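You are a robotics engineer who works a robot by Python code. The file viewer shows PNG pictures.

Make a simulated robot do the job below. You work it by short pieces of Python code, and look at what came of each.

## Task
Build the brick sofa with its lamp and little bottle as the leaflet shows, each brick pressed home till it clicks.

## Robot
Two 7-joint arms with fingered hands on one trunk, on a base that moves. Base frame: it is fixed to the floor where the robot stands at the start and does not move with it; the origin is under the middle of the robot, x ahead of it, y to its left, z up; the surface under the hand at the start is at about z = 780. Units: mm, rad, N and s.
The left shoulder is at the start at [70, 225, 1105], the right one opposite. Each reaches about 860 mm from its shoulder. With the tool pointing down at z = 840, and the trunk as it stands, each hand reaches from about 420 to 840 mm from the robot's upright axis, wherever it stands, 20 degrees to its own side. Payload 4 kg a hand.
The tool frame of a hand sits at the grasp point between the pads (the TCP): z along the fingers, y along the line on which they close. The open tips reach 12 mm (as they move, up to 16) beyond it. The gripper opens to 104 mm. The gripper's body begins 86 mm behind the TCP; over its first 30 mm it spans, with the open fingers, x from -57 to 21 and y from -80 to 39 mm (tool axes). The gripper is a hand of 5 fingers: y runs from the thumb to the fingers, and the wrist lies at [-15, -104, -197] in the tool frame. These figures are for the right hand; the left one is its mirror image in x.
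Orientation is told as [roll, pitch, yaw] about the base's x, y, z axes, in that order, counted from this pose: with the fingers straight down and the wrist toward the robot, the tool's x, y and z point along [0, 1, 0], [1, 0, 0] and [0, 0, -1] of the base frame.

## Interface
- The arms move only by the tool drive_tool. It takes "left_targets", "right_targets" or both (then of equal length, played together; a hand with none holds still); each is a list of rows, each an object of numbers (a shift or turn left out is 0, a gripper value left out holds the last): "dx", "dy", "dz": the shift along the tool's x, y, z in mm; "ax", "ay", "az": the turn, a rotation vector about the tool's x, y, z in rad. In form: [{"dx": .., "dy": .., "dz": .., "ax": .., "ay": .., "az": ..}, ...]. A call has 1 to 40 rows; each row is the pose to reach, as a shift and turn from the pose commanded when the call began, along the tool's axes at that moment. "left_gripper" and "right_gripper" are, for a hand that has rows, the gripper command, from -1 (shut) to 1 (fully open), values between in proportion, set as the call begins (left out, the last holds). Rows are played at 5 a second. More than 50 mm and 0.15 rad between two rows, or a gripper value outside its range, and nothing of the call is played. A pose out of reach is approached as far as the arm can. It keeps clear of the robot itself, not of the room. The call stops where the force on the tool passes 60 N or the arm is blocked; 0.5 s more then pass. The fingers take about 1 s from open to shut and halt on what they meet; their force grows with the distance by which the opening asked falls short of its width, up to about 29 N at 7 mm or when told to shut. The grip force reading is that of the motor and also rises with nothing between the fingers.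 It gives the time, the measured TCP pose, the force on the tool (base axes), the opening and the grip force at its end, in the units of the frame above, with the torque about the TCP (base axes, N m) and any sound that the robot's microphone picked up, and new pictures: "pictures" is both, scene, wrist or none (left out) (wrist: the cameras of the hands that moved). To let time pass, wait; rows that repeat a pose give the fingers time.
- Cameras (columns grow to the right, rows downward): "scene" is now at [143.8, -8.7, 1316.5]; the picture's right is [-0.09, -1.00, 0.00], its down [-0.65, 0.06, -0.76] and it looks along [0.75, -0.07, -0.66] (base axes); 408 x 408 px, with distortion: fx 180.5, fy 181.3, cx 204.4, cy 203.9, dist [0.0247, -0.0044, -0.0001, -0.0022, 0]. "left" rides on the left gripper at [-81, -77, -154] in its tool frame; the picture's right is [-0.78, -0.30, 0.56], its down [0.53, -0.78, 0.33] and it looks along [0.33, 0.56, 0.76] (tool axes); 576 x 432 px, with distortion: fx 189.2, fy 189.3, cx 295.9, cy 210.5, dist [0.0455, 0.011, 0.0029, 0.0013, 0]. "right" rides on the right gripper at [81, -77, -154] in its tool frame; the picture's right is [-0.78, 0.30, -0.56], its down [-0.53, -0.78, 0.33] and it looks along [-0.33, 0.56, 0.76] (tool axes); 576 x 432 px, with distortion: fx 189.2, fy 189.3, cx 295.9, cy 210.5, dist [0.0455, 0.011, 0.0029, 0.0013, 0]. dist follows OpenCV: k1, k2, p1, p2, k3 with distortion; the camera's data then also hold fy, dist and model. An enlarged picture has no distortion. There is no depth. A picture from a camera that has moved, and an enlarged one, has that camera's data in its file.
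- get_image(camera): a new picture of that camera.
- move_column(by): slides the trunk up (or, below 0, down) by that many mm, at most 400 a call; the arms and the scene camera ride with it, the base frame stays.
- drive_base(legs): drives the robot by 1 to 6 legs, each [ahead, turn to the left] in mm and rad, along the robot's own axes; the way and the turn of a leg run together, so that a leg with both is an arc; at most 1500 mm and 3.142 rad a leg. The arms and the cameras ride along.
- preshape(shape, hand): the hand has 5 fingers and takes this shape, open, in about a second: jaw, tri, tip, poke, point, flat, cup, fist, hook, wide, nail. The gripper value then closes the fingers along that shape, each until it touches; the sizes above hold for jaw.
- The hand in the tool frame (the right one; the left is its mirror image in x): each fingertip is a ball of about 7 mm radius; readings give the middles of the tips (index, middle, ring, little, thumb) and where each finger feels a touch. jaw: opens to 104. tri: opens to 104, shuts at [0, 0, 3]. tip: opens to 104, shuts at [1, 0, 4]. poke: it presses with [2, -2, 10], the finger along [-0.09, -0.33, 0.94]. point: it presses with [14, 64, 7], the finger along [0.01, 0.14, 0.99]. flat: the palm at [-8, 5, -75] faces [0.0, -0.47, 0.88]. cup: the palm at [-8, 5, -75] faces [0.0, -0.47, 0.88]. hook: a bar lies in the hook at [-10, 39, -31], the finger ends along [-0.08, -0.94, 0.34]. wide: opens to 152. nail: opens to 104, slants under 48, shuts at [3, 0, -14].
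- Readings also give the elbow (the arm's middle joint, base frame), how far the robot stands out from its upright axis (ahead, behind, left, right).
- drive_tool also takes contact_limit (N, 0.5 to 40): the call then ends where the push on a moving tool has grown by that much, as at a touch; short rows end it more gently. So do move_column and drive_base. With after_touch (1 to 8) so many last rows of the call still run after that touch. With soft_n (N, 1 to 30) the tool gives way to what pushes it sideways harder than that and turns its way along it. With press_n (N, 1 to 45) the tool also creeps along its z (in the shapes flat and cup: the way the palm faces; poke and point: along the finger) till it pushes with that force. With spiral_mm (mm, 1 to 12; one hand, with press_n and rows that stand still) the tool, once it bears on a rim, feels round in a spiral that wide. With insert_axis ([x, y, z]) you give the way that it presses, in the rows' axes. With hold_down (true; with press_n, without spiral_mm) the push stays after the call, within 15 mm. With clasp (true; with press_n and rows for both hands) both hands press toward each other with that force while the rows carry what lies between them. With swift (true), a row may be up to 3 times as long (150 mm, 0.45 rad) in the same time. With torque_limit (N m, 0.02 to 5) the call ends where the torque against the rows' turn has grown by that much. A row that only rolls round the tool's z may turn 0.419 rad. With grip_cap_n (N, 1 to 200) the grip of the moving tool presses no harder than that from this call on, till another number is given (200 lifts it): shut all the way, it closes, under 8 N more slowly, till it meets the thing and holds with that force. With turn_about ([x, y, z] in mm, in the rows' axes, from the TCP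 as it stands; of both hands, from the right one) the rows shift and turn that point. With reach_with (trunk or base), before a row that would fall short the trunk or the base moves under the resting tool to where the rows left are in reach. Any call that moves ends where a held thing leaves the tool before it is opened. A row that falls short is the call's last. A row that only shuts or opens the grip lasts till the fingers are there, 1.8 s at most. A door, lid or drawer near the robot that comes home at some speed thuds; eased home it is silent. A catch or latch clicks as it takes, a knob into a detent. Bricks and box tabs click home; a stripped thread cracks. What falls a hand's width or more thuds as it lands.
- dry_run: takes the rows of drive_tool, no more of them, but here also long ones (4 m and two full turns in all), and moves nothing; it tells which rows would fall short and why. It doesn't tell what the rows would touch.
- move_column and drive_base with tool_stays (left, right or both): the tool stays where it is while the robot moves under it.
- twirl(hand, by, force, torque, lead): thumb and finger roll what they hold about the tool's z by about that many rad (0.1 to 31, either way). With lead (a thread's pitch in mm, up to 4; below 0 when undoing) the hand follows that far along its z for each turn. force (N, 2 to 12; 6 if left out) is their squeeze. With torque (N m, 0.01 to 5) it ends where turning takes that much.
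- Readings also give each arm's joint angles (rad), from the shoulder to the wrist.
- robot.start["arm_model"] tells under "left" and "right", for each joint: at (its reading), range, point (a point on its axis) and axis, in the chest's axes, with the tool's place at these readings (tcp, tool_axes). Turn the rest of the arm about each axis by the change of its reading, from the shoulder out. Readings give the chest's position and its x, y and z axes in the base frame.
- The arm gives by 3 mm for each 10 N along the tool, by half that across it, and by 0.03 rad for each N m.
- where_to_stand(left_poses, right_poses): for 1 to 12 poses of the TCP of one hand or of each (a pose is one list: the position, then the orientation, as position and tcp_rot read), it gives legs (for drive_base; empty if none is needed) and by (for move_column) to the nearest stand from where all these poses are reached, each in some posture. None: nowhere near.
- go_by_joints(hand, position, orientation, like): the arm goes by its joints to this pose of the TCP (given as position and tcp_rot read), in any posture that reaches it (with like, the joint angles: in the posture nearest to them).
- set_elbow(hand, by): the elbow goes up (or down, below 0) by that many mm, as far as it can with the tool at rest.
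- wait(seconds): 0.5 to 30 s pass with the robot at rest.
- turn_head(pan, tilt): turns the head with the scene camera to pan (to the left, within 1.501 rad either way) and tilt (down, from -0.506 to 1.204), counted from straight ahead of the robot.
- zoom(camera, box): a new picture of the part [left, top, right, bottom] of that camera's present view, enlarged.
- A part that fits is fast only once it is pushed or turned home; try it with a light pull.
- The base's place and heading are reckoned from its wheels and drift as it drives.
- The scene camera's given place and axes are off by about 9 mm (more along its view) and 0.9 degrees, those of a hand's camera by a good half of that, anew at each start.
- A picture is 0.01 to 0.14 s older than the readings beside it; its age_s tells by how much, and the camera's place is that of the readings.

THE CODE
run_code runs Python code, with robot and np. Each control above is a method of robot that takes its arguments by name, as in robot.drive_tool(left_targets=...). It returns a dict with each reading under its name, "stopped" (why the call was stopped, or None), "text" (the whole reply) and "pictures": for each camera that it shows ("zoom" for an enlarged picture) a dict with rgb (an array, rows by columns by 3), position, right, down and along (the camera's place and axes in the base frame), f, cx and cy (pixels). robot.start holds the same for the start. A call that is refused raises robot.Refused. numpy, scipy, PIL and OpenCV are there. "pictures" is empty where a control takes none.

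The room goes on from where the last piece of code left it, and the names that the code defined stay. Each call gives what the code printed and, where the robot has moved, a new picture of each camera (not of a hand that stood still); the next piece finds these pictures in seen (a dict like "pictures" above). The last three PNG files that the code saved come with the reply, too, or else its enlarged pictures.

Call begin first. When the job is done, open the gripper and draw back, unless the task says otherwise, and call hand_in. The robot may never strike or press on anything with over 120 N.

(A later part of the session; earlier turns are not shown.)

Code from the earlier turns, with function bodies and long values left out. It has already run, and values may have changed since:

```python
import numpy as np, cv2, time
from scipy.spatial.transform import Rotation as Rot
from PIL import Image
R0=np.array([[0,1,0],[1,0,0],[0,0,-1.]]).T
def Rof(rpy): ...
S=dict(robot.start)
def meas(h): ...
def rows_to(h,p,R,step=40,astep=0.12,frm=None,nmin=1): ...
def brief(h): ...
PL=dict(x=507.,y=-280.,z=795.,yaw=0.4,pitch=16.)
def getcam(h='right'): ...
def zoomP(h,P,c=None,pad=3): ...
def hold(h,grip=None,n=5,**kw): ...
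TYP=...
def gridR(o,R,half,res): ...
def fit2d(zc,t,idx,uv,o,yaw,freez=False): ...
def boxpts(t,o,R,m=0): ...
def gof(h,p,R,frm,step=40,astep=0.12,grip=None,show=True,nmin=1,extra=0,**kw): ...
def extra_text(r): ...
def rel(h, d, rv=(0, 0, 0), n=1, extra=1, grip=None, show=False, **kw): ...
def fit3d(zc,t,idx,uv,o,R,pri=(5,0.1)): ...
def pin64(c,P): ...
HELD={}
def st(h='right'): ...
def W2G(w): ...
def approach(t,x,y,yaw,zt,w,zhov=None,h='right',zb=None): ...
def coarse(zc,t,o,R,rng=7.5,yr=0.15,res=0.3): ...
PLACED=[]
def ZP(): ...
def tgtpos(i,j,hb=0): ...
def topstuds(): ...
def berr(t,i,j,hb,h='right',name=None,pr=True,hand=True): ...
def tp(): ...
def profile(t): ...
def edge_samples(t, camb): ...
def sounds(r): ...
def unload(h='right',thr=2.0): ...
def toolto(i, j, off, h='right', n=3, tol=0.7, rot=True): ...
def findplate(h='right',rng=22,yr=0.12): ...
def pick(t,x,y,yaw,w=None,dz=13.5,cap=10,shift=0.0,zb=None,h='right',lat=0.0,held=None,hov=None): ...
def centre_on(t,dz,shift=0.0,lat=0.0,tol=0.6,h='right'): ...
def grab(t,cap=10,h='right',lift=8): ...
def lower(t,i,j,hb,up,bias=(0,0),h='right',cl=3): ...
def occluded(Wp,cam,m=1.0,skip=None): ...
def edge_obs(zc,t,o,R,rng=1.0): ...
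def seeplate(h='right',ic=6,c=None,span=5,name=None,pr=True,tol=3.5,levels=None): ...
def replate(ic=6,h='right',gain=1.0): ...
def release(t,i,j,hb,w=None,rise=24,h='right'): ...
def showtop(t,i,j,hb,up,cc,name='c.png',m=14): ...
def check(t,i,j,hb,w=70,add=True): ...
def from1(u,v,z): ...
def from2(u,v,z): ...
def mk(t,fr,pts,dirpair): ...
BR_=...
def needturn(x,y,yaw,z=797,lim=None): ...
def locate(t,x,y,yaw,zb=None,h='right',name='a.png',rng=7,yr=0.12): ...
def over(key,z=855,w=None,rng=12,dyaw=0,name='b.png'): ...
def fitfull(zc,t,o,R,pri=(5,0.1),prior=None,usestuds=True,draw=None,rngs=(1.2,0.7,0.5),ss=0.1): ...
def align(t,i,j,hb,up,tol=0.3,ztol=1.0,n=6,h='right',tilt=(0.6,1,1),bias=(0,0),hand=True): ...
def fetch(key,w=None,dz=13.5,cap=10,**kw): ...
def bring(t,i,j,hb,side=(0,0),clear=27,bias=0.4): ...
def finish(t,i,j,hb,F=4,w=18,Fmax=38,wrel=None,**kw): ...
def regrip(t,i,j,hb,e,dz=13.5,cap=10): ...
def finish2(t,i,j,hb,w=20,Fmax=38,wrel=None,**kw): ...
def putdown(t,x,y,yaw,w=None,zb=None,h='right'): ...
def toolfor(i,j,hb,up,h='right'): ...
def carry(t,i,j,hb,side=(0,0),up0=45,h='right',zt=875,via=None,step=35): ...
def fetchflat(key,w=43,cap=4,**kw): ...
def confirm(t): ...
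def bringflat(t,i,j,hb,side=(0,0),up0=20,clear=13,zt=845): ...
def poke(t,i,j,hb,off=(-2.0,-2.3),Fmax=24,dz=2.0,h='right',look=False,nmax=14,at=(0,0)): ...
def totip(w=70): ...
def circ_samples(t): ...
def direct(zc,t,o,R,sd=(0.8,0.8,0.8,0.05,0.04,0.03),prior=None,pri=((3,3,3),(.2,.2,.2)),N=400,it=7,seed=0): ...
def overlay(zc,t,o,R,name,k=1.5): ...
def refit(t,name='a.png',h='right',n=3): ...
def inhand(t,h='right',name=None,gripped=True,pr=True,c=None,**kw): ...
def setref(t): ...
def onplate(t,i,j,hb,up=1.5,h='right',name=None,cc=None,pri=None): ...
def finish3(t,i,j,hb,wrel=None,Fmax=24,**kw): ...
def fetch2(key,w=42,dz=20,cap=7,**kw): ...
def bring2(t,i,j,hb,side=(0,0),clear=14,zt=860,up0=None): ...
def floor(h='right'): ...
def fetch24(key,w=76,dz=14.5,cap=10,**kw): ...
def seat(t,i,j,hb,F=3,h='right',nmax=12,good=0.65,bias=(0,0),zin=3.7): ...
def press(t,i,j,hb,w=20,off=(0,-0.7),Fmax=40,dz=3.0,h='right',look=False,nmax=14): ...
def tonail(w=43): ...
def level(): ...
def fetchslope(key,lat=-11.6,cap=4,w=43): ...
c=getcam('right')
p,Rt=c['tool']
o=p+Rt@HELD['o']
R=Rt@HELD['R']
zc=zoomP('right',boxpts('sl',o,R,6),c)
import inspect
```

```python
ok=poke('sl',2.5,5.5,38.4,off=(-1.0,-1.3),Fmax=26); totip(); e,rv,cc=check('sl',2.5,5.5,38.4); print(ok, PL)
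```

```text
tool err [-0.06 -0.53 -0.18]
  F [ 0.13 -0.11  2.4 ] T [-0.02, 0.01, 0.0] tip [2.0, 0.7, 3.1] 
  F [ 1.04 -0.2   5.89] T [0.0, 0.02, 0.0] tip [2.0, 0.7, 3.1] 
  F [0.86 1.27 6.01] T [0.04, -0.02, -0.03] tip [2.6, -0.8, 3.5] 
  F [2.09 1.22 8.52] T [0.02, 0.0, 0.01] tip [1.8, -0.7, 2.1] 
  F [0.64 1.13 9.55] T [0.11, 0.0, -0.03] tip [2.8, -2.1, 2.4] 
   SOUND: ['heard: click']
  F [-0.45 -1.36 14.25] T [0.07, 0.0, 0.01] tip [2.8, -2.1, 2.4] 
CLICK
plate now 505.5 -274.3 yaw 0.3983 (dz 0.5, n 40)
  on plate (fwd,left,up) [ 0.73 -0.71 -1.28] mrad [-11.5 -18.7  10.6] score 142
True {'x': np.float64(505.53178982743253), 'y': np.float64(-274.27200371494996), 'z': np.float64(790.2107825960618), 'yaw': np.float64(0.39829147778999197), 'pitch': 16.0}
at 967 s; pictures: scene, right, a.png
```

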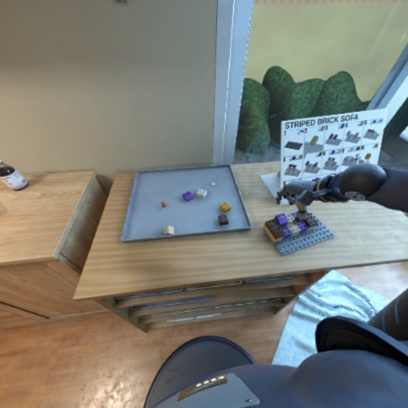

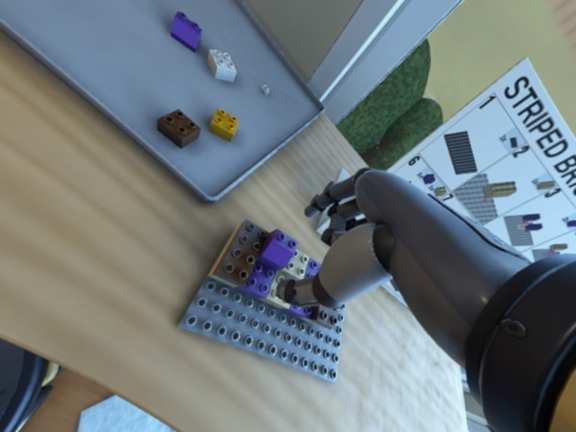

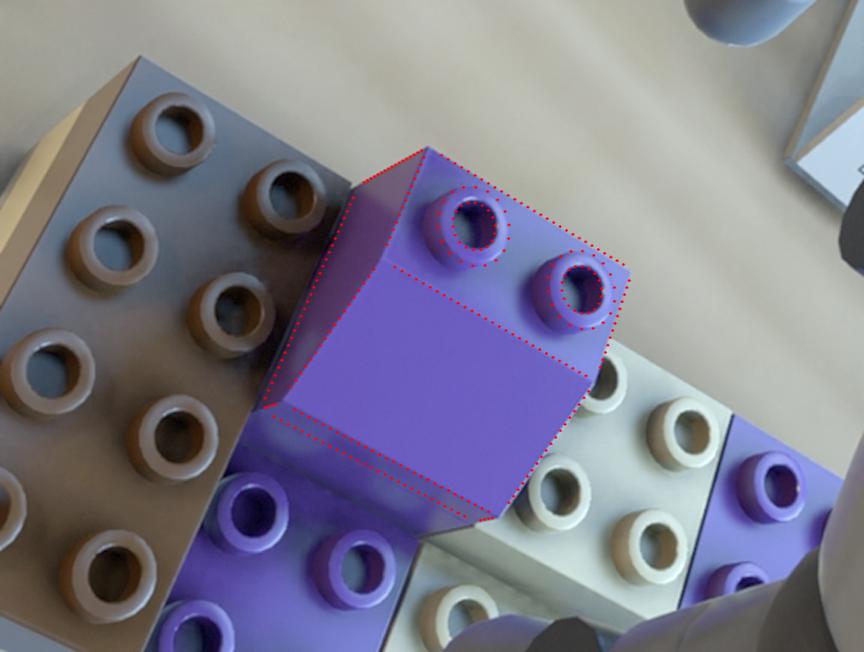

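```python
PLACED.append(('sl',2.5,5.5,38.4))
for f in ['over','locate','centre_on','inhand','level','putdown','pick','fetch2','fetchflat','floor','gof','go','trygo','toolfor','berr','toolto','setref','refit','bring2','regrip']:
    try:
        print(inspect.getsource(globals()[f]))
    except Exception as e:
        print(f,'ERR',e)
print(BR_); print(TYP)
```

```text
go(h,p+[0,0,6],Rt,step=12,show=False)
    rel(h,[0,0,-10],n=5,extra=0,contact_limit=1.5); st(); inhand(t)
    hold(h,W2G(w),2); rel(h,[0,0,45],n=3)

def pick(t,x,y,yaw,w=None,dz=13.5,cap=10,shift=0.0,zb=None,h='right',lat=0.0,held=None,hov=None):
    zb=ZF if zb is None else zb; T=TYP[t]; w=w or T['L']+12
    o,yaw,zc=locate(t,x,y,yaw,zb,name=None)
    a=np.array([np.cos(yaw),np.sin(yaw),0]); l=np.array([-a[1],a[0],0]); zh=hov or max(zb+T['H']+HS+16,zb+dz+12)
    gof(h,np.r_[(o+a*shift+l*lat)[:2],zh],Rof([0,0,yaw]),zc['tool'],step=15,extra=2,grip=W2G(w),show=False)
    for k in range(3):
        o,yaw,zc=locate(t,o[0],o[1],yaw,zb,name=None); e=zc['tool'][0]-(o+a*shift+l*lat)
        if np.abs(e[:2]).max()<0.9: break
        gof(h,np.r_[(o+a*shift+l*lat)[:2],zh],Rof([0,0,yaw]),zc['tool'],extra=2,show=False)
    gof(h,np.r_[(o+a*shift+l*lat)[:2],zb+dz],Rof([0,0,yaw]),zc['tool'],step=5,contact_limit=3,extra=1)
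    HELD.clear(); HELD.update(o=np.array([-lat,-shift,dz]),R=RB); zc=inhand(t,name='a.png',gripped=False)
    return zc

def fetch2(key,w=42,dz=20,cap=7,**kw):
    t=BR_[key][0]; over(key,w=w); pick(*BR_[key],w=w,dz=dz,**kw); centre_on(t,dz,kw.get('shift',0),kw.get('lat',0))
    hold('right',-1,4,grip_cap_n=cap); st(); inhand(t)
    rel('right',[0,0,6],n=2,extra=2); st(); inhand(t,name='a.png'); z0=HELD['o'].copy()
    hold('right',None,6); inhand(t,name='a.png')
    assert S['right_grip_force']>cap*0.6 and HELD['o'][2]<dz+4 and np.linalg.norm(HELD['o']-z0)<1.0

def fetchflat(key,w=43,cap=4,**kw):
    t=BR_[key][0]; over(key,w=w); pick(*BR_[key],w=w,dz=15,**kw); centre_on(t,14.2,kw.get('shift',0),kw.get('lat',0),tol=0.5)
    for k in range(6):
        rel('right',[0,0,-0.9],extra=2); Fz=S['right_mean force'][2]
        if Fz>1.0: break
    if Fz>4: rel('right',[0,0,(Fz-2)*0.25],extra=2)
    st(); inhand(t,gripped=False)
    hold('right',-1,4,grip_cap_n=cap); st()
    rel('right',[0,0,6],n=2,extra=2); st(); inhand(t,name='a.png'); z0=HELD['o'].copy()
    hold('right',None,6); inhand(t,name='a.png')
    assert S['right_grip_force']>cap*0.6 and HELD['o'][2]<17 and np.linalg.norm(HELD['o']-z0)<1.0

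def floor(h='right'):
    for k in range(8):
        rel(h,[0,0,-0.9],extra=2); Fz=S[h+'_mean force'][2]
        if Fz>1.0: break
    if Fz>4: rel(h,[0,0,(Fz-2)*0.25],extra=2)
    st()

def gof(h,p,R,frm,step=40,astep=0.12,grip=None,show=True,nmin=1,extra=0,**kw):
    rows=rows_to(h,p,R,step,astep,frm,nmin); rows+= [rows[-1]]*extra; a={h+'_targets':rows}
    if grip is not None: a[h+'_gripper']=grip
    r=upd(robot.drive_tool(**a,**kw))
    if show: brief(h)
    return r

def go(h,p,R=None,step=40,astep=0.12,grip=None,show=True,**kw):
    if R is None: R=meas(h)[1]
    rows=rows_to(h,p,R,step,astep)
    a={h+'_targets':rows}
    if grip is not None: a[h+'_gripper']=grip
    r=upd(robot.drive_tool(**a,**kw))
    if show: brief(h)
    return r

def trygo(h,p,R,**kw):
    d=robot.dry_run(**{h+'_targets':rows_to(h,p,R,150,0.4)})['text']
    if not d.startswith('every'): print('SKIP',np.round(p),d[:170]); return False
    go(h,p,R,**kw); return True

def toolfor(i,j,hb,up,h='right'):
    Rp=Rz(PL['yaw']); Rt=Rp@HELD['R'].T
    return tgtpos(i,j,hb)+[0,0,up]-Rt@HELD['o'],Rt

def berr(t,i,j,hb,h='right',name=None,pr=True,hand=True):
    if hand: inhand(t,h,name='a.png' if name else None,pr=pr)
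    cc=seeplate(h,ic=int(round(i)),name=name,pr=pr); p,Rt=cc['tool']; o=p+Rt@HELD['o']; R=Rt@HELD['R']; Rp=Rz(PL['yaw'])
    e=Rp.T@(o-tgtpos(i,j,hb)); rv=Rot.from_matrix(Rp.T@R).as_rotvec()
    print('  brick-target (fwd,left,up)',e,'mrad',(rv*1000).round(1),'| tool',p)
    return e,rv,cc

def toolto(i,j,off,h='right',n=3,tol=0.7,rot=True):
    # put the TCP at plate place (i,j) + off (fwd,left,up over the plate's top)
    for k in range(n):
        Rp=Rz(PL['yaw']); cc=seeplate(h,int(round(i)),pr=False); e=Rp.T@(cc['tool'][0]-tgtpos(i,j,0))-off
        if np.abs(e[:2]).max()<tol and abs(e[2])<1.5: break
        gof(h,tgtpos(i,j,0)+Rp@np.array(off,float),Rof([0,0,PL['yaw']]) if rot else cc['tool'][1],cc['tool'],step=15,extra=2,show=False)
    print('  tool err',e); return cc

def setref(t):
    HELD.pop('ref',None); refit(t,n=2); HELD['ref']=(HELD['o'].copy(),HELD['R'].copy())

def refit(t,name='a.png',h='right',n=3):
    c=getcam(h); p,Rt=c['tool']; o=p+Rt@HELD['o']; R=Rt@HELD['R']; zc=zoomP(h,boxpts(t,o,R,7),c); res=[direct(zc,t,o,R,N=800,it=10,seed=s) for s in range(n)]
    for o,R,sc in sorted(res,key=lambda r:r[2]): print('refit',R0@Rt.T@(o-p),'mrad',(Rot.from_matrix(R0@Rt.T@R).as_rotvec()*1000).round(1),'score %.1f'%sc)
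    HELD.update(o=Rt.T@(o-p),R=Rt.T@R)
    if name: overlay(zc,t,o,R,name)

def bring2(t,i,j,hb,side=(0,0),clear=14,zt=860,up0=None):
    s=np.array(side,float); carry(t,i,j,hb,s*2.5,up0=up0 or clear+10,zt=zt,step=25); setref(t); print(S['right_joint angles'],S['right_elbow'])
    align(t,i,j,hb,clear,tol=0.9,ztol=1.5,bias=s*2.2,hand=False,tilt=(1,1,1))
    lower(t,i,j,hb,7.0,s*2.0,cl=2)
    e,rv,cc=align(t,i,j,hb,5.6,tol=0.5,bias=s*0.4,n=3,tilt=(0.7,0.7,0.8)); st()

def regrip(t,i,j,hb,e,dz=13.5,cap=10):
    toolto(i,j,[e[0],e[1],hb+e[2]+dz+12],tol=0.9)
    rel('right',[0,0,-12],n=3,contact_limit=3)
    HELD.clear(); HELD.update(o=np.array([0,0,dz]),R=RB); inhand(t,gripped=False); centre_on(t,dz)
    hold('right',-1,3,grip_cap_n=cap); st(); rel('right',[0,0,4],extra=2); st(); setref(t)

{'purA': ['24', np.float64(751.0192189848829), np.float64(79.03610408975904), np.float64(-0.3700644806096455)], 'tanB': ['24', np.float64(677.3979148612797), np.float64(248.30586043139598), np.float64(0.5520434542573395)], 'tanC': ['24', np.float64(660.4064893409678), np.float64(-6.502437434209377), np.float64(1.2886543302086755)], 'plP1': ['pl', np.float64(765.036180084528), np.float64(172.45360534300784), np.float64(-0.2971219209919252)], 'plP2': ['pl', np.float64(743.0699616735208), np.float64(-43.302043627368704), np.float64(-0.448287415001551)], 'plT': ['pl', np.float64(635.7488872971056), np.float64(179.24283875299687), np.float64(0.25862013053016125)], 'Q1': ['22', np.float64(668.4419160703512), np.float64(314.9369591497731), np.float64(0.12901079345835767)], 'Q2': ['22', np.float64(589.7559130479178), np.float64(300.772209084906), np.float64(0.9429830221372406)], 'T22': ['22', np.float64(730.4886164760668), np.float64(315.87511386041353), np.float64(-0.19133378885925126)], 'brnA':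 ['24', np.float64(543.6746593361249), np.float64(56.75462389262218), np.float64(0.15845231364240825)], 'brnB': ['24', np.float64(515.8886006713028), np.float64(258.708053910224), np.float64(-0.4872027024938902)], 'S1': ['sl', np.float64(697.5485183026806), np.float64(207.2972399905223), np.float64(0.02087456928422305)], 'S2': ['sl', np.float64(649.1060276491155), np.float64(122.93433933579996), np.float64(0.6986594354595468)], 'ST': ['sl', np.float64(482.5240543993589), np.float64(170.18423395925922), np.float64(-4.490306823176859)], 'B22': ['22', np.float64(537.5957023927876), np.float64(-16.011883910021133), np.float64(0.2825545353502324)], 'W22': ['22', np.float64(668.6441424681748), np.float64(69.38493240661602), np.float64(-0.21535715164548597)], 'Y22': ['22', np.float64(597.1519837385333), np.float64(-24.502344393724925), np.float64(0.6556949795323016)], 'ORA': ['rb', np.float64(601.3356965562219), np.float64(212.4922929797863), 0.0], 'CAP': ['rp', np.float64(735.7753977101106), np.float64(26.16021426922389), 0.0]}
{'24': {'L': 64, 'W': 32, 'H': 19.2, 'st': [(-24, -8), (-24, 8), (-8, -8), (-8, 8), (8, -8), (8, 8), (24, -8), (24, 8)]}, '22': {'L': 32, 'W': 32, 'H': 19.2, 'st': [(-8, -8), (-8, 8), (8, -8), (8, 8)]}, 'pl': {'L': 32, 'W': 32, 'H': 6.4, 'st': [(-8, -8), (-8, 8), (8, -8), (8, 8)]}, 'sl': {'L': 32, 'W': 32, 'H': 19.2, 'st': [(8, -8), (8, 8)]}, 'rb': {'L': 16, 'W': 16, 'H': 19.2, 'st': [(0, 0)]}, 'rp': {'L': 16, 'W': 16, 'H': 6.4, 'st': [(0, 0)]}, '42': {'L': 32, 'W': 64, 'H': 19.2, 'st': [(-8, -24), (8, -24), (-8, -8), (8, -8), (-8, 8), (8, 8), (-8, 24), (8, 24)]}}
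at 967 s; pictures: none, as the robot has not moved
```

```python
z=robot.zoom(camera='scene',box=[130,170,250,260])
Image.fromarray(z['pictures']['zoom']['rgb']).save('a.png')
```

```text
at 967 s; pictures: a.png
```

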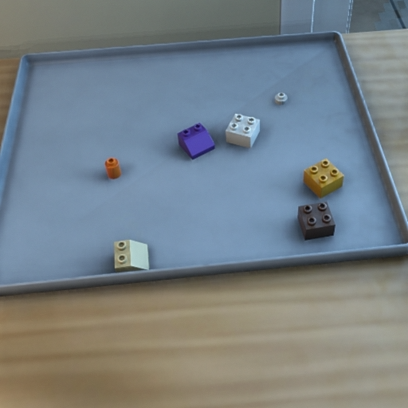

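```python
BR_['ST'][3]=BR_['ST'][3]+2*np.pi
print(BR_['ST']); print(meas('right')[0], S['right_joint angles'])
for z in (875,850,778):
    for yw in (1.79,1.3):
        d=robot.dry_run(right_targets=rows_to('right',[494,172,z],Rof([0,0,yw]),150,0.4))['text']; print(z,yw,d[:300])
```

```text
['sl', np.float64(482.5240543993589), np.float64(170.18423395925922), np.float64(1.7928784840027276)]
[ 518.7 -208.8  877.5] [1.393, 1.803, -1.614, 2.325, 1.026, -0.853, 0.735]
875 1.79 every row is in reach
right fingertips at the last pose, as now bent (base frame): [[485.0, 213.0, 871.0], [504.0, 171.0, 922.0], [520.0, 172.0, 930.0], [532.0, 173.0, 937.0], [503.0, 131.0, 872.0]]
875 1.3 every row is in reach
right fingertips at the last pose, as now bent (base frame): [[505.0, 212.0, 871.0], [501.0, 167.0, 922.0], [516.0, 159.0, 930.0], [527.0, 155.0, 937.0], [482.0, 131.0, 872.0]]
850 1.79 every row is in reach
right fingertips at the last pose, as now bent (base frame): [[485.0, 213.0, 846.0], [503.0, 171.0, 897.0], [520.0, 172.0, 905.0], [532.0, 173.0, 912.0], [503.0, 131.0, 847.0]]
850 1.3 every row is in reach
right fingertips at the last pose, as now bent (base frame): [[505.0, 212.0, 846.0], [501.0, 167.0, 897.0], [516.0, 159.0, 905.0], [527.0, 155.0, 912.0], [482.0, 131.0, 847.0]]
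778 1.79 every row is in reach
right fingertips at the last pose, as now bent (base frame): [[485.0, 213.0, 774.0], [503.0, 171.0, 825.0], [520.0, 172.0, 833.0], [532.0, 173.0, 840.0], [503.0, 131.0, 775.0]]
778 1.3 every row is in reach
right fingertips at the last pose, as now bent (base frame): [[505.0, 212.0, 774.0], [501.0, 167.0, 825.0], [516.0, 160.0, 833.0], [527.0, 155.0, 840.0], [482.0, 131.0, 775.0]]
at 967 s; pictures: scene
```

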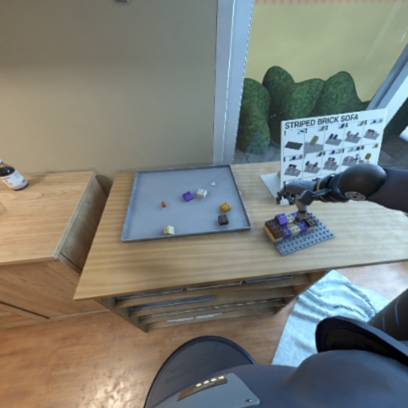

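```python
over('ST',w=43,z=850); brief('right'); print(S['right_elbow'])
```

```text
located [482.39 168.56 784.2 ] yaw 1.791 n 2 minsc 1.19 rms 0.00
  shift from the map [-0.13 -1.62] -0.002 q [1.388, 0.634, -1.571, 1.709, 1.642, -0.873, -0.398]
right t 971.0 pos [482.7, 171.3, 849.0] rot [-0.002, -0.001, 1.796] F [-0.7, -0.5, 0.3] T [0.02, 0.01, 0.02] w 42.5 g 0.0 stop None
[477.4, -233.2, 1077.0]
at 971 s; pictures: scene, right, b.png
```

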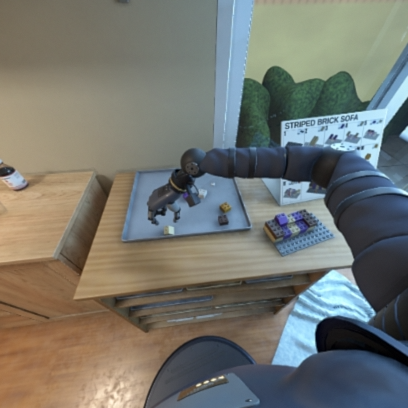

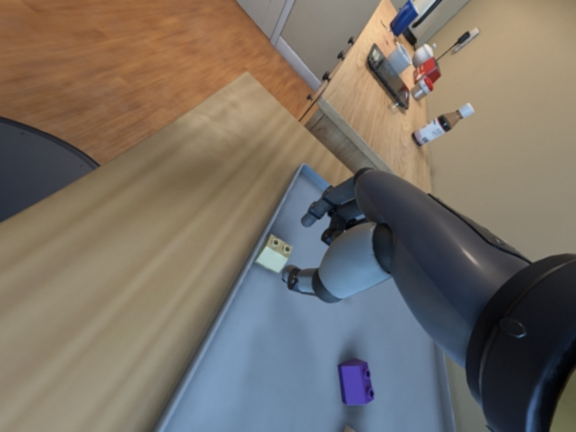

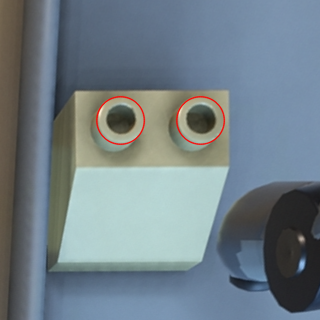

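```python
fetchslope('ST'); confirm('sl'); print(HELD['o'])
```

```text
located [482.23 168.26 784.2 ] yaw 1.795 n 2 minsc 1.28 rms 0.01
  shift from the map [-0.16 -0.31] 0.005 q [1.407, 0.644, -1.581, 1.724, 1.656, -0.871, -0.382]
located [482.25 168.2  784.2 ] yaw 1.795 n 2 minsc 1.29 rms 0.02
right t 978.2 pos [492.7, 170.2, 806.8] rot [-0.001, 0.003, 1.797] F [-0.2, 0.1, 0.0] T [-0.01, -0.01, 0.01] w 42.6 g 0.1 stop None
in hand [  1.6   10.71 -23.08] mrad [-1.5 -3.7  2.7] score 183 zbot 783.8
in hand [ -0.51  11.97 -21.27] mrad [-3.6 -3.2  4.9] score 183 zbot 784.2
t 980.7 z 780.3 F [0.0, 0.4, -0.6] T [0.01, 0.0, 0.0] w 42.6 g 0.0 tips [[1.2, 28.6, -13.9], [-9.2, -4.4, -47.1], [1.4, -28.3, -14.3]] 
in hand [ 0.54 11.24  2.05] mrad [-8.5  0.3  2.7] score 171 zbot 782.6
in hand [-0.77 11.55  2.47] mrad [-7.6  0.4  3.4] score 169 zbot 782.8
t 983.7 z 777.7 F [0.0, -0.4, 1.4] T [0.07, 0.04, -0.06] w 42.6 g 0.0 tips [[1.2, 28.6, -13.9], [-9.2, -4.4, -47.1], [1.4, -28.3, -14.3]] 
in hand [-0.8  11.81  5.23] mrad [-9.   0.7  3.3] score 169 zbot 783.2
t 985.4 z 777.7 F [0.1, -0.8, 1.3] T [0.01, 0.04, 0.01] w 26.2 g 4.1 tips [[1.4, 19.6, -12.5], [-9.0, -3.8, -54.6], [2.5, -22.1, -14.8]] 
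t 986.3 z 782.7 F [-0.3, 0.3, 0.0] T [0.0, -0.02, -0.01] w 26.2 g 4.3 tips [[2.9, 19.9, -13.6], [-9.6, -3.4, -55.6], [2.5, -22.1, -14.8]] 
in hand [-0.56 12.73  5.43] mrad [ -2.8 -13.6  18.3] score 169 zbot 787.8
in hand [-0.55 12.72  5.42] mrad [ -3.8 -15.   18.2] score 170 zbot 787.7
in hand [-0.57 12.73  5.41] mrad [ -4.  -14.3  17.6] score 165 zbot 795.2
[12.73 -0.57 -5.41]
at 989 s; pictures: scene, right, b.png, a.png
```

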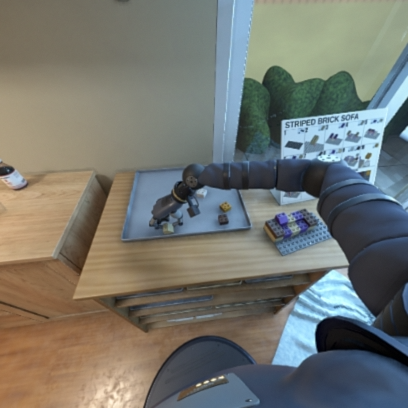

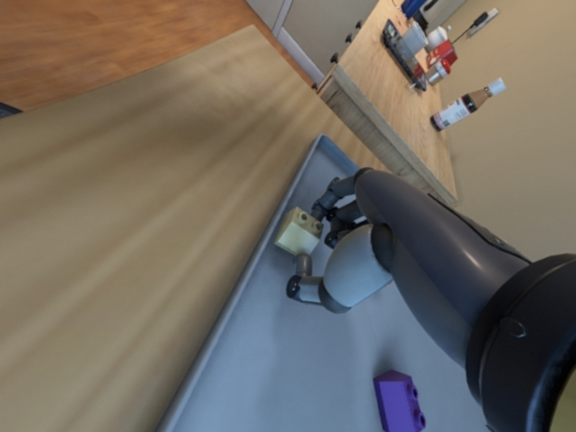

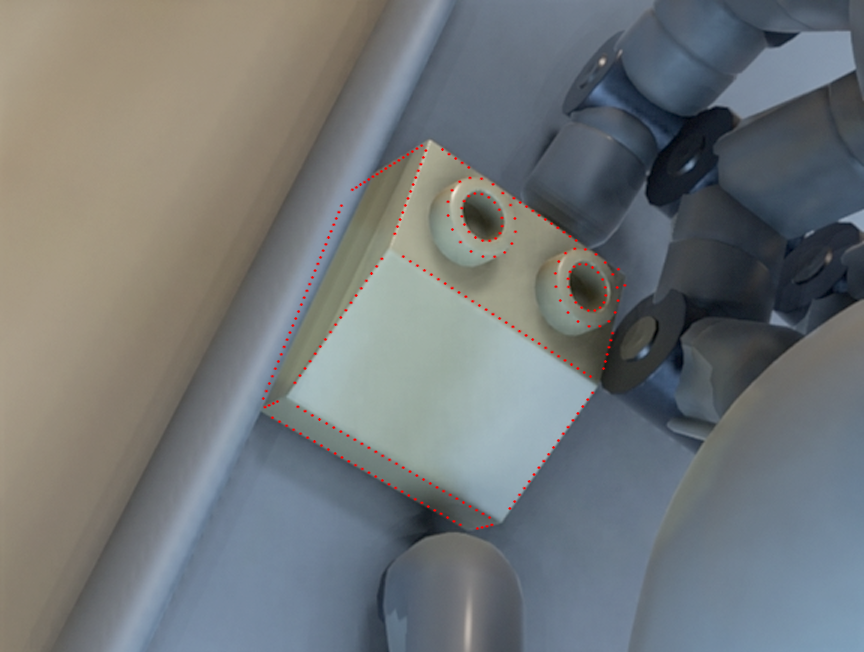

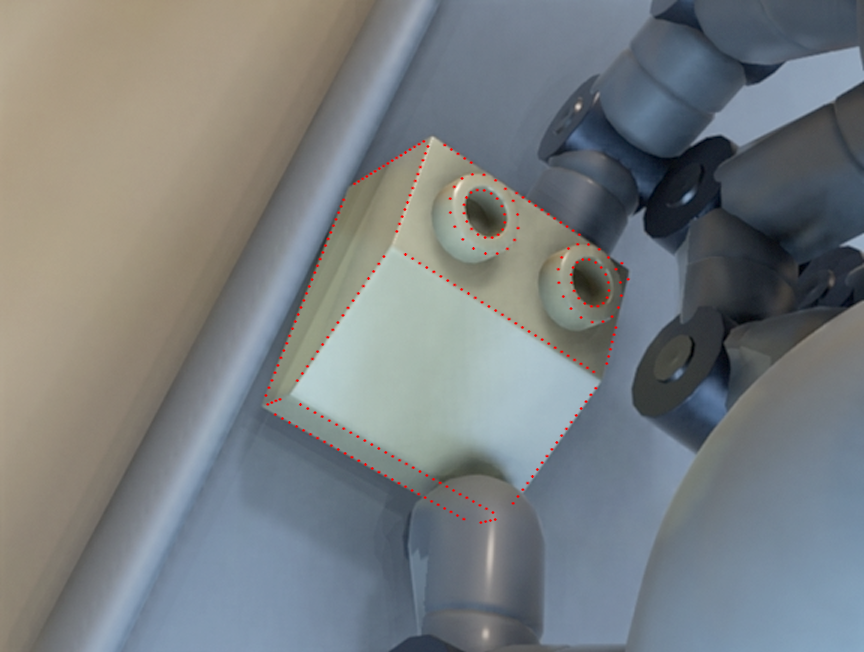

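```python
t,i,j,hb='sl',4.5,5.5,38.4
s=np.array([0,-1.]); carry(t,i,j,hb,s*3,up0=36,zt=872,step=16); setref(t); print(S['right_joint angles'])
e,rv,cc=berr(t,i,j,hb,name='b.png')
```

```text
plate now 505.9 -274.8 yaw 0.3989 (dz -0.1, n 50)
t 997.8 z 856.2 F [0.3, -0.3, -0.3] T [0.01, 0.01, 0.0] w 26.2 g 4.0 tips [[2.9, 19.9, -13.6], [-9.6, -3.4, -55.6], [2.5, -22.1, -14.8]] 
refit [-0.42 12.5   4.72] mrad [ 7.3  6.8 14.9] score 153.9
refit [-0.42 12.51  4.73] mrad [ 7.2  6.3 15. ] score 153.9
[1.356, 1.831, -1.634, 2.192, 1.115, -0.756, 0.583]
in hand [-0.41 12.49  4.7 ] mrad [ 7.8  7.2 14.1] score 150 zbot 860.7
plate: n 50 med 0.036 tool corr [-0.01  0.15  0.02] [-2.26 -0.09 -0.  ]
  brick-target (fwd,left,up) [ 0.07 -2.46 35.94] mrad [ 7.7 23.3  0.4] | tool [ 539.51 -250.86  855.95]
at 998 s; pictures: scene, right, a.png, b.png
```

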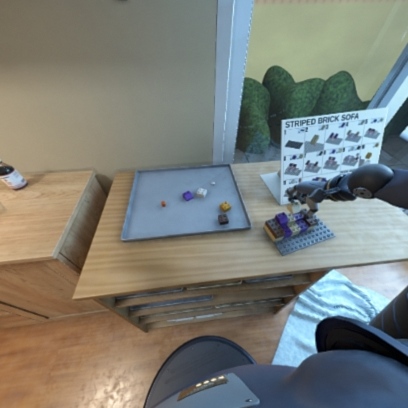

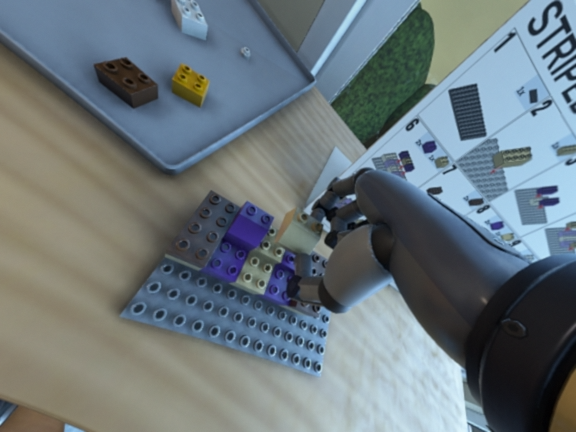

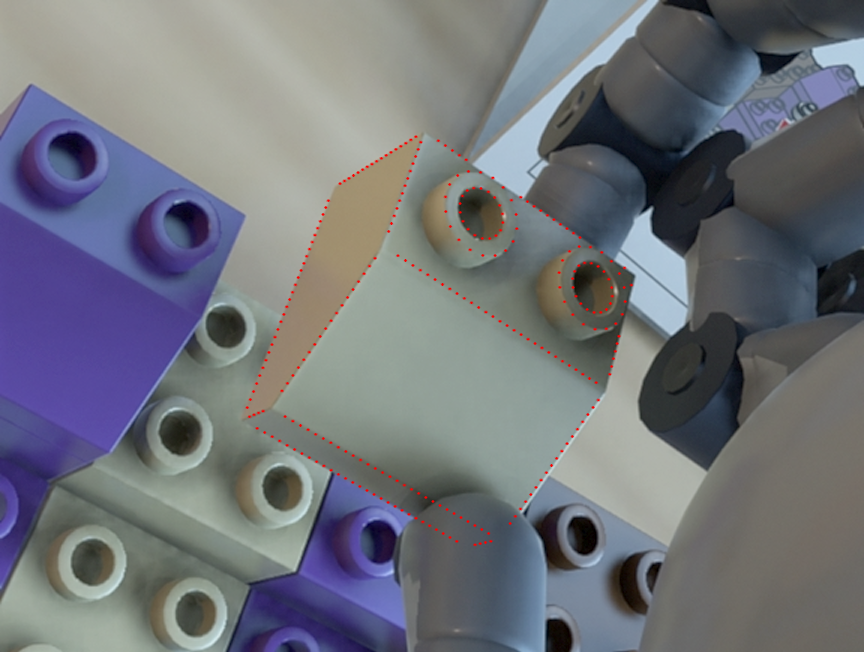

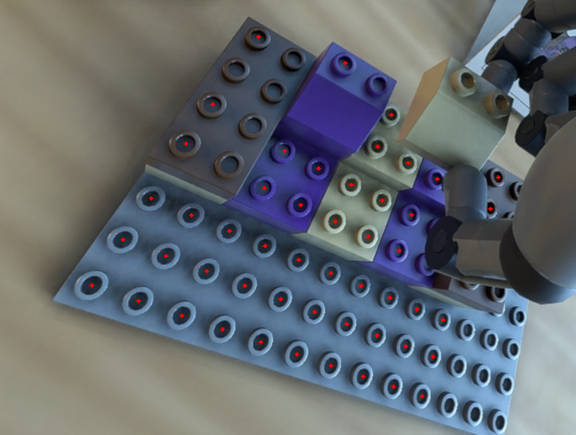

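```python
align(t,i,j,hb,26,tol=0.9,ztol=1.5,bias=s*2.2,hand=False,tilt=(1,0.7,1),n=3)
lower(t,i,j,hb,7.0,s*2.0,cl=2)
e,rv,cc=align(t,i,j,hb,5.6,tol=0.5,bias=s*0.5,n=3,tilt=(0.6,0.6,0.8)); st()
e,rv,cc=berr(t,i,j,hb,name='b.png')
```

```text
brick-target (fwd,left,up) [ 0.08 -2.47 35.92] mrad [ 7.9 23.1  0.8] | tool [ 539.51 -250.86  855.95]
  brick-target (fwd,left,up) [-0.36 -2.29 26.39] mrad [2.9 9.7 0.6] | tool [ 539.1  -250.87  846.47]
  brick-target (fwd,left,up) [-0.6  -2.2  26.65] mrad [ 0.  10.  -2.2] | tool [ 539.11 -250.87  846.47]
t 1000.1 z 825.7 F [0.5, -0.1, 0.0] T [0.02, 0.03, 0.02] w 26.0 g 3.8 tips [[2.9, 19.9, -13.6], [-9.6, -3.4, -55.6], [2.5, -22.1, -14.8]] 
  brick-target (fwd,left,up) [ 1.08 -2.46  5.22] mrad [-22.1   9.2  -9.6] | tool [ 540.52 -250.02  825.14]
  brick-target (fwd,left,up) [ 0.97 -1.37  5.87] mrad [-7.7  5.1 -9.7] | tool [ 540.03 -248.97  825.64]
  brick-target (fwd,left,up) [ 0.44 -0.33  5.36] mrad [-10.6   4.9  -3.4] | tool [ 539.14 -248.14  825.18]
t 1001.4 z 824.7 F [-0.8, -0.6, -0.1] T [0.0, 0.02, 0.0] w 26.0 g 4.0 tips [[2.9, 19.9, -13.6], [-9.6, -3.4, -55.6], [2.5, -22.1, -14.8]] 
in hand [-0.58 12.07  4.77] mrad [-19.2   7.3   1.9] score 115 zbot 830.2
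plate: n 46 med 0.034 tool corr [ 0.58 -0.29 -0.1 ] [-2.01  0.89  0.42]
  brick-target (fwd,left,up) [ 0.42 -0.28  5.36] mrad [-9.5  5.1 -3. ] | tool [ 539.14 -248.14  825.18]
at 1001 s; pictures: scene, right, a.png, b.png
```

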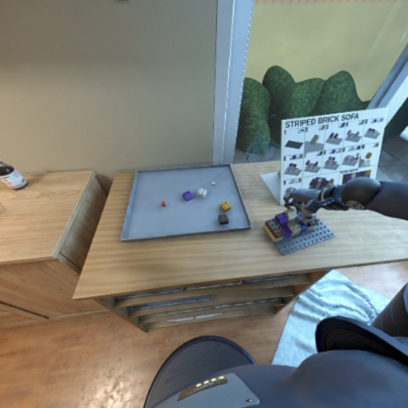

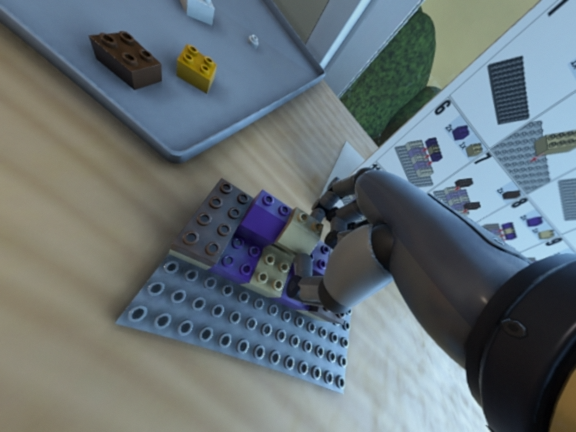

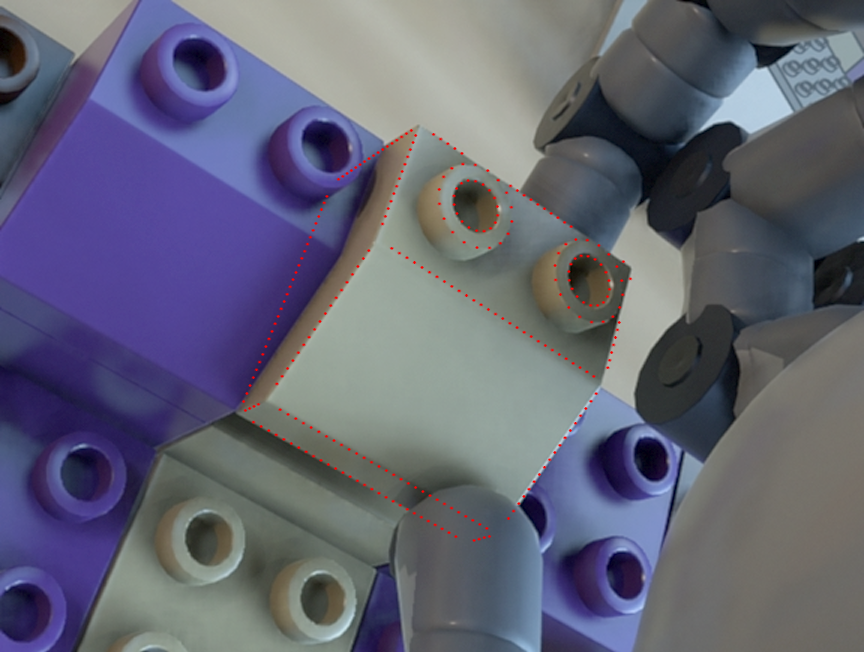

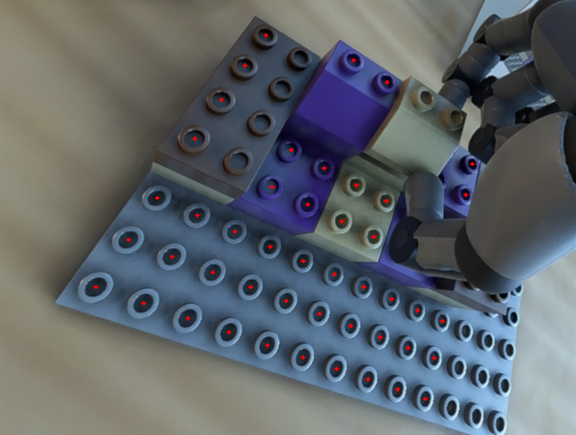

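```python
e,rv,cc=seat(t,i,j,hb,F=1.6); st(); inhand(t,name='a.png')
```

```text
brick-target (fwd,left,up) [ 0.45 -0.27  5.35] mrad [-7.5  6.8  2.6] | tool [ 539.13 -248.15  825.2 ]
  F [-0.09 -0.22  0.26]   brick-target (fwd,left,up) [-0.46 -0.25  5.31] mrad [-9.   4.8 -5.7] | tool [ 538.31 -248.45  825.11]
  F [ 0.11 -0.14 -0.03]   brick-target (fwd,left,up) [-0.41 -0.27  3.89] mrad [-11.1   4.2  -3.2] | tool [ 538.39 -248.49  823.74]
  F [0.36 0.26 0.24]   brick-target (fwd,left,up) [ 0.42 -0.66  2.86] mrad [0.7 4.  4.9] | tool [ 538.99 -248.49  822.81]
  F [0.91 0.28 1.35]   brick-target (fwd,left,up) [ 0.4  -0.78  2.51] mrad [ 9.1  5.6 -8.2] | tool [ 538.91 -248.55  822.26]
  F [ 0.94 -0.06  1.74]   brick-target (fwd,left,up) [ 0.42 -0.76  2.46] mrad [ 14.2   7.5 -10.1] | tool [ 538.93 -248.58  822.12]
t 1005.0 z 822.3 F [0.8, -0.6, 2.0] T [0.0, 0.05, -0.01] w 26.4 g 4.0 tips [[2.9, 19.9, -13.6], [-9.6, -3.4, -55.6], [2.5, -22.1, -14.8]] 
in hand [-0.26 11.91  4.93] mrad [ 4.  10.6 -2.8] score 114 zbot 827.3
at 1005 s; pictures: scene, right, b.png, a.png
```

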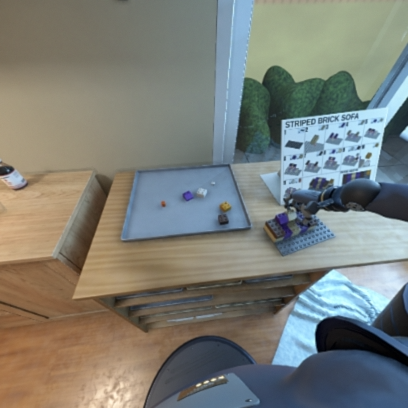

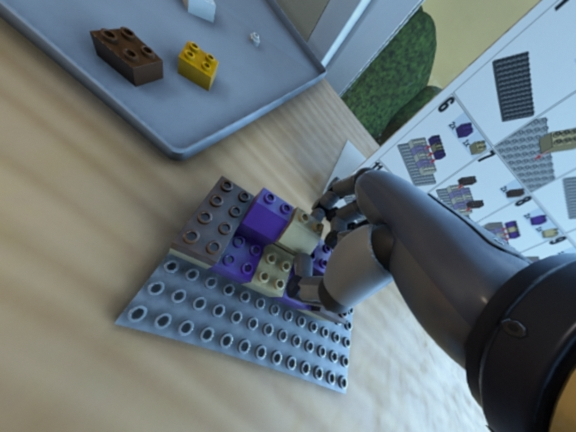

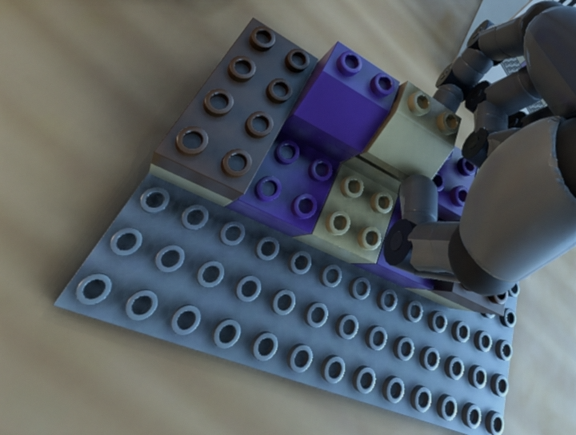

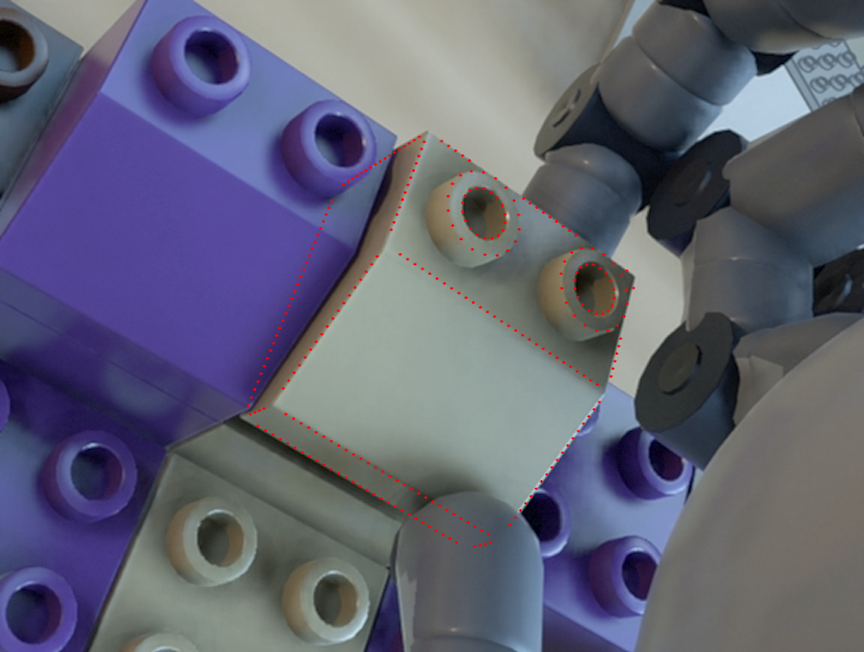

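```python
e,rv,cc=release(t,i,j,hb,w=41)
```

```text
t 1006.7 z 822.0 F [0.2, -1.1, 0.8] T [0.03, -0.01, -0.02] w 41.3 g 0.0 tips [[1.5, 27.5, -12.3], [-9.4, -4.2, -46.8], [1.5, -28.6, -14.7]] 
  [plate moved to 503.9 -274.7 yaw 0.4020]
  on plate (fwd,left,up) [ 0.48 -0.71  2.27] mrad [27.5  5.6 -4. ] score 133
at 1008 s; pictures: scene, right, a.png
```

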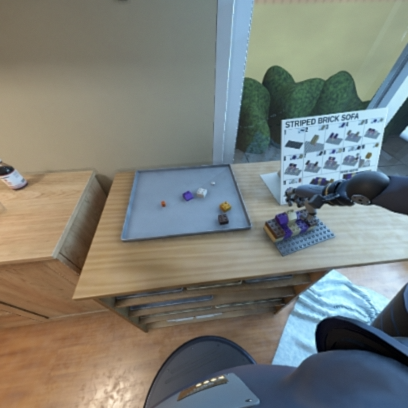

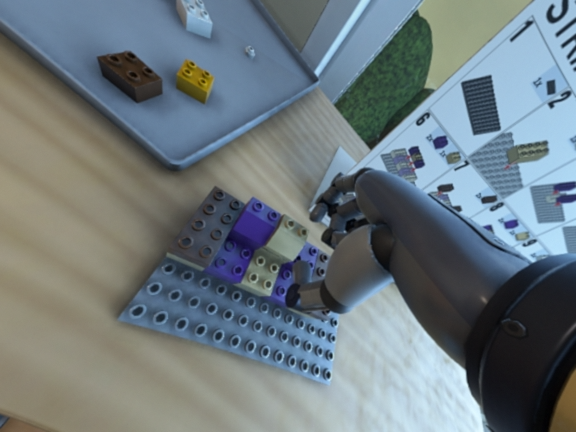

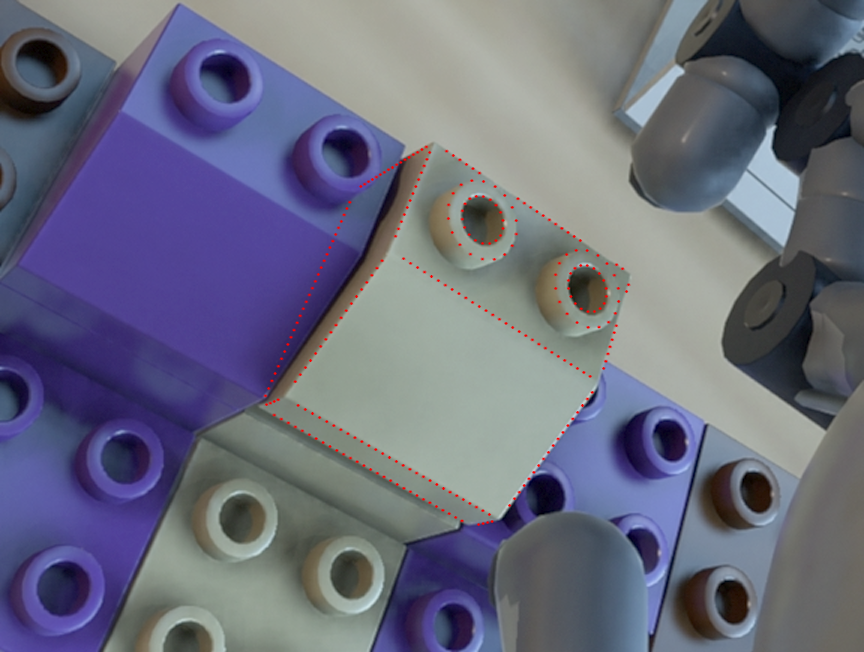

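```python
ok=poke(t,i,j,hb,off=(-1.0,-1.8),Fmax=26); totip(); e,rv,cc=check(t,i,j,hb); print(ok)
if ok: PLACED.append((t,i,j,hb))
```

```text
tool err [-0.17  0.05  0.23]
  F [-0.16  0.55  3.41] T [0.04, -0.03, 0.0] tip [2.1, 0.0, 3.4] 
  F [-0.45  0.51  7.75] T [0.05, 0.0, -0.01] tip [1.8, 0.8, 3.0] 
  F [ 0.43  0.21 10.08] T [0.07, -0.06, 0.01] tip [1.8, 0.8, 3.0] 
  F [ 1.16  0.73 11.81] T [0.07, -0.02, -0.04] tip [1.6, -0.2, 2.4] 
   SOUND: ['heard: click']
  F [ 1.94 -0.6  13.26] T [0.09, 0.0, -0.03] tip [3.1, -2.0, 2.1] 
CLICK
plate now 504.8 -274.4 yaw 0.4012 (dz -0.0, n 48)
  on plate (fwd,left,up) [ 0.52 -0.88 -1.49] mrad [-16.7  21.2  -0.5] score 99
True
at 1022 s; pictures: scene, right, a.png
```

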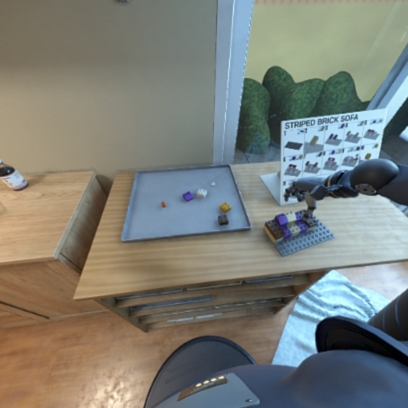

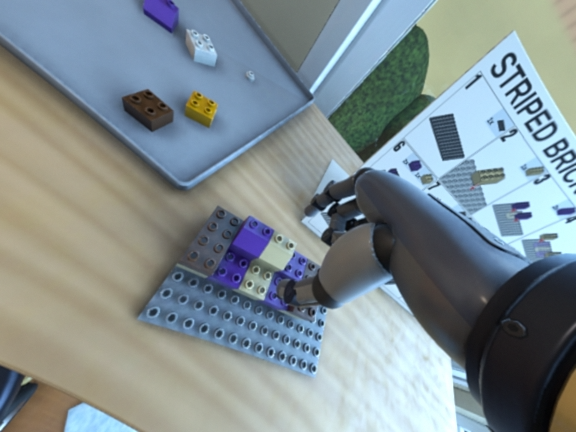

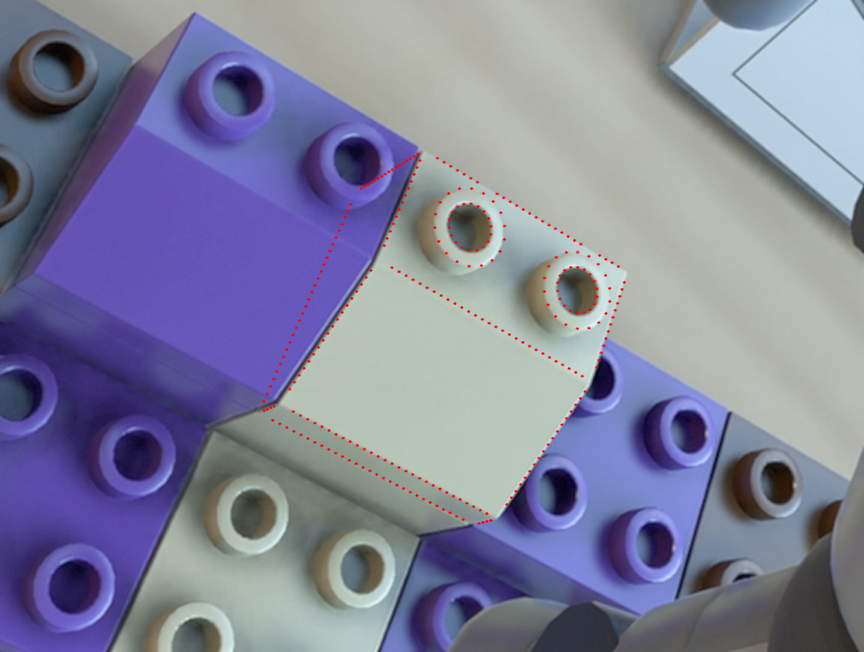

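```python
fetchslope('S2'); confirm('sl'); print(HELD['o'])
```

```text
located [649.77 122.62 784.2 ] yaw 0.670 n 2 minsc 1.35 rms 0.02
  shift from the map [ 0.66 -0.31] -0.029 q [1.435, 0.672, -1.602, 1.545, 1.033, -0.939, 0.757]
located [649.74 122.59 784.2 ] yaw 0.669 n 2 minsc 1.36 rms 0.02
right t 1031.3 pos [656.8, 114.2, 808.4] rot [-0.001, 0.001, 0.673] F [0.8, -0.2, -0.5] T [0.0, 0.0, 0.0] w 43.9 g 0.0 stop None
in hand [ -0.38  10.53 -24.04] mrad [5.2 3.2 6.3] score 167 zbot 783.9
in hand [  0.26  11.24 -21.07] mrad [4.3 3.  4.5] score 165 zbot 783.3
t 1033.6 z 781.4 F [0.1, 0.2, 0.9] T [0.0, 0.01, 0.02] w 43.9 g 0.0 tips [[1.8, 29.5, -13.9], [-9.1, -4.1, -47.4], [0.6, -30.0, -15.4]] 
in hand [ 0.58 13.96  2.04] mrad [4.5 0.8 3.9] score 156 zbot 783.6
in hand [ 0.16 11.34  1.93] mrad [4.  1.4 5. ] score 158 zbot 783.8
in hand [ 0.14 11.17  4.03] mrad [5.7 3.1 6.3] score 154 zbot 784.2
in hand [ 0.   10.98  3.16] mrad [6.8 5.  5.9] score 158 zbot 782.9
t 1038.6 z 776.3 F [-0.3, 0.4, 2.8] T [0.01, -0.05, -0.02] w 43.9 g 0.0 tips [[1.8, 29.5, -13.9], [-9.1, -4.1, -47.4], [0.6, -30.0, -15.4]] 
in hand [-0.67 11.    6.37] mrad [3.  2.6 5.4] score 158 zbot 782.7
t 1040.3 z 777.3 F [-0.4, 0.0, 0.7] T [0.0, -0.03, -0.01] w 28.3 g 3.8 tips [[1.5, 19.1, -13.2], [-9.3, -2.8, -54.1], [1.5, -23.6, -14.0]] 
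t 1041.2 z 780.7 F [0.1, 0.3, 0.1] T [0.0, 0.03, -0.01] w 27.8 g 3.9 tips [[1.5, 19.1, -13.2], [-9.1, -4.0, -55.6], [1.5, -23.6, -14.0]] 
in hand [-1.32 11.4   6.56] mrad [-0.8  6.7  4.7] score 148 zbot 787.6
in hand [-1.35 11.4   6.57] mrad [-0.6  8.9  4.6] score 146 zbot 787.6
in hand [-1.24 11.38  6.51] mrad [-1.   4.   3.9] score 146 zbot 794.3
[11.38 -1.24 -6.51]
at 1044 s; pictures: scene, right, b.png, a.png
```

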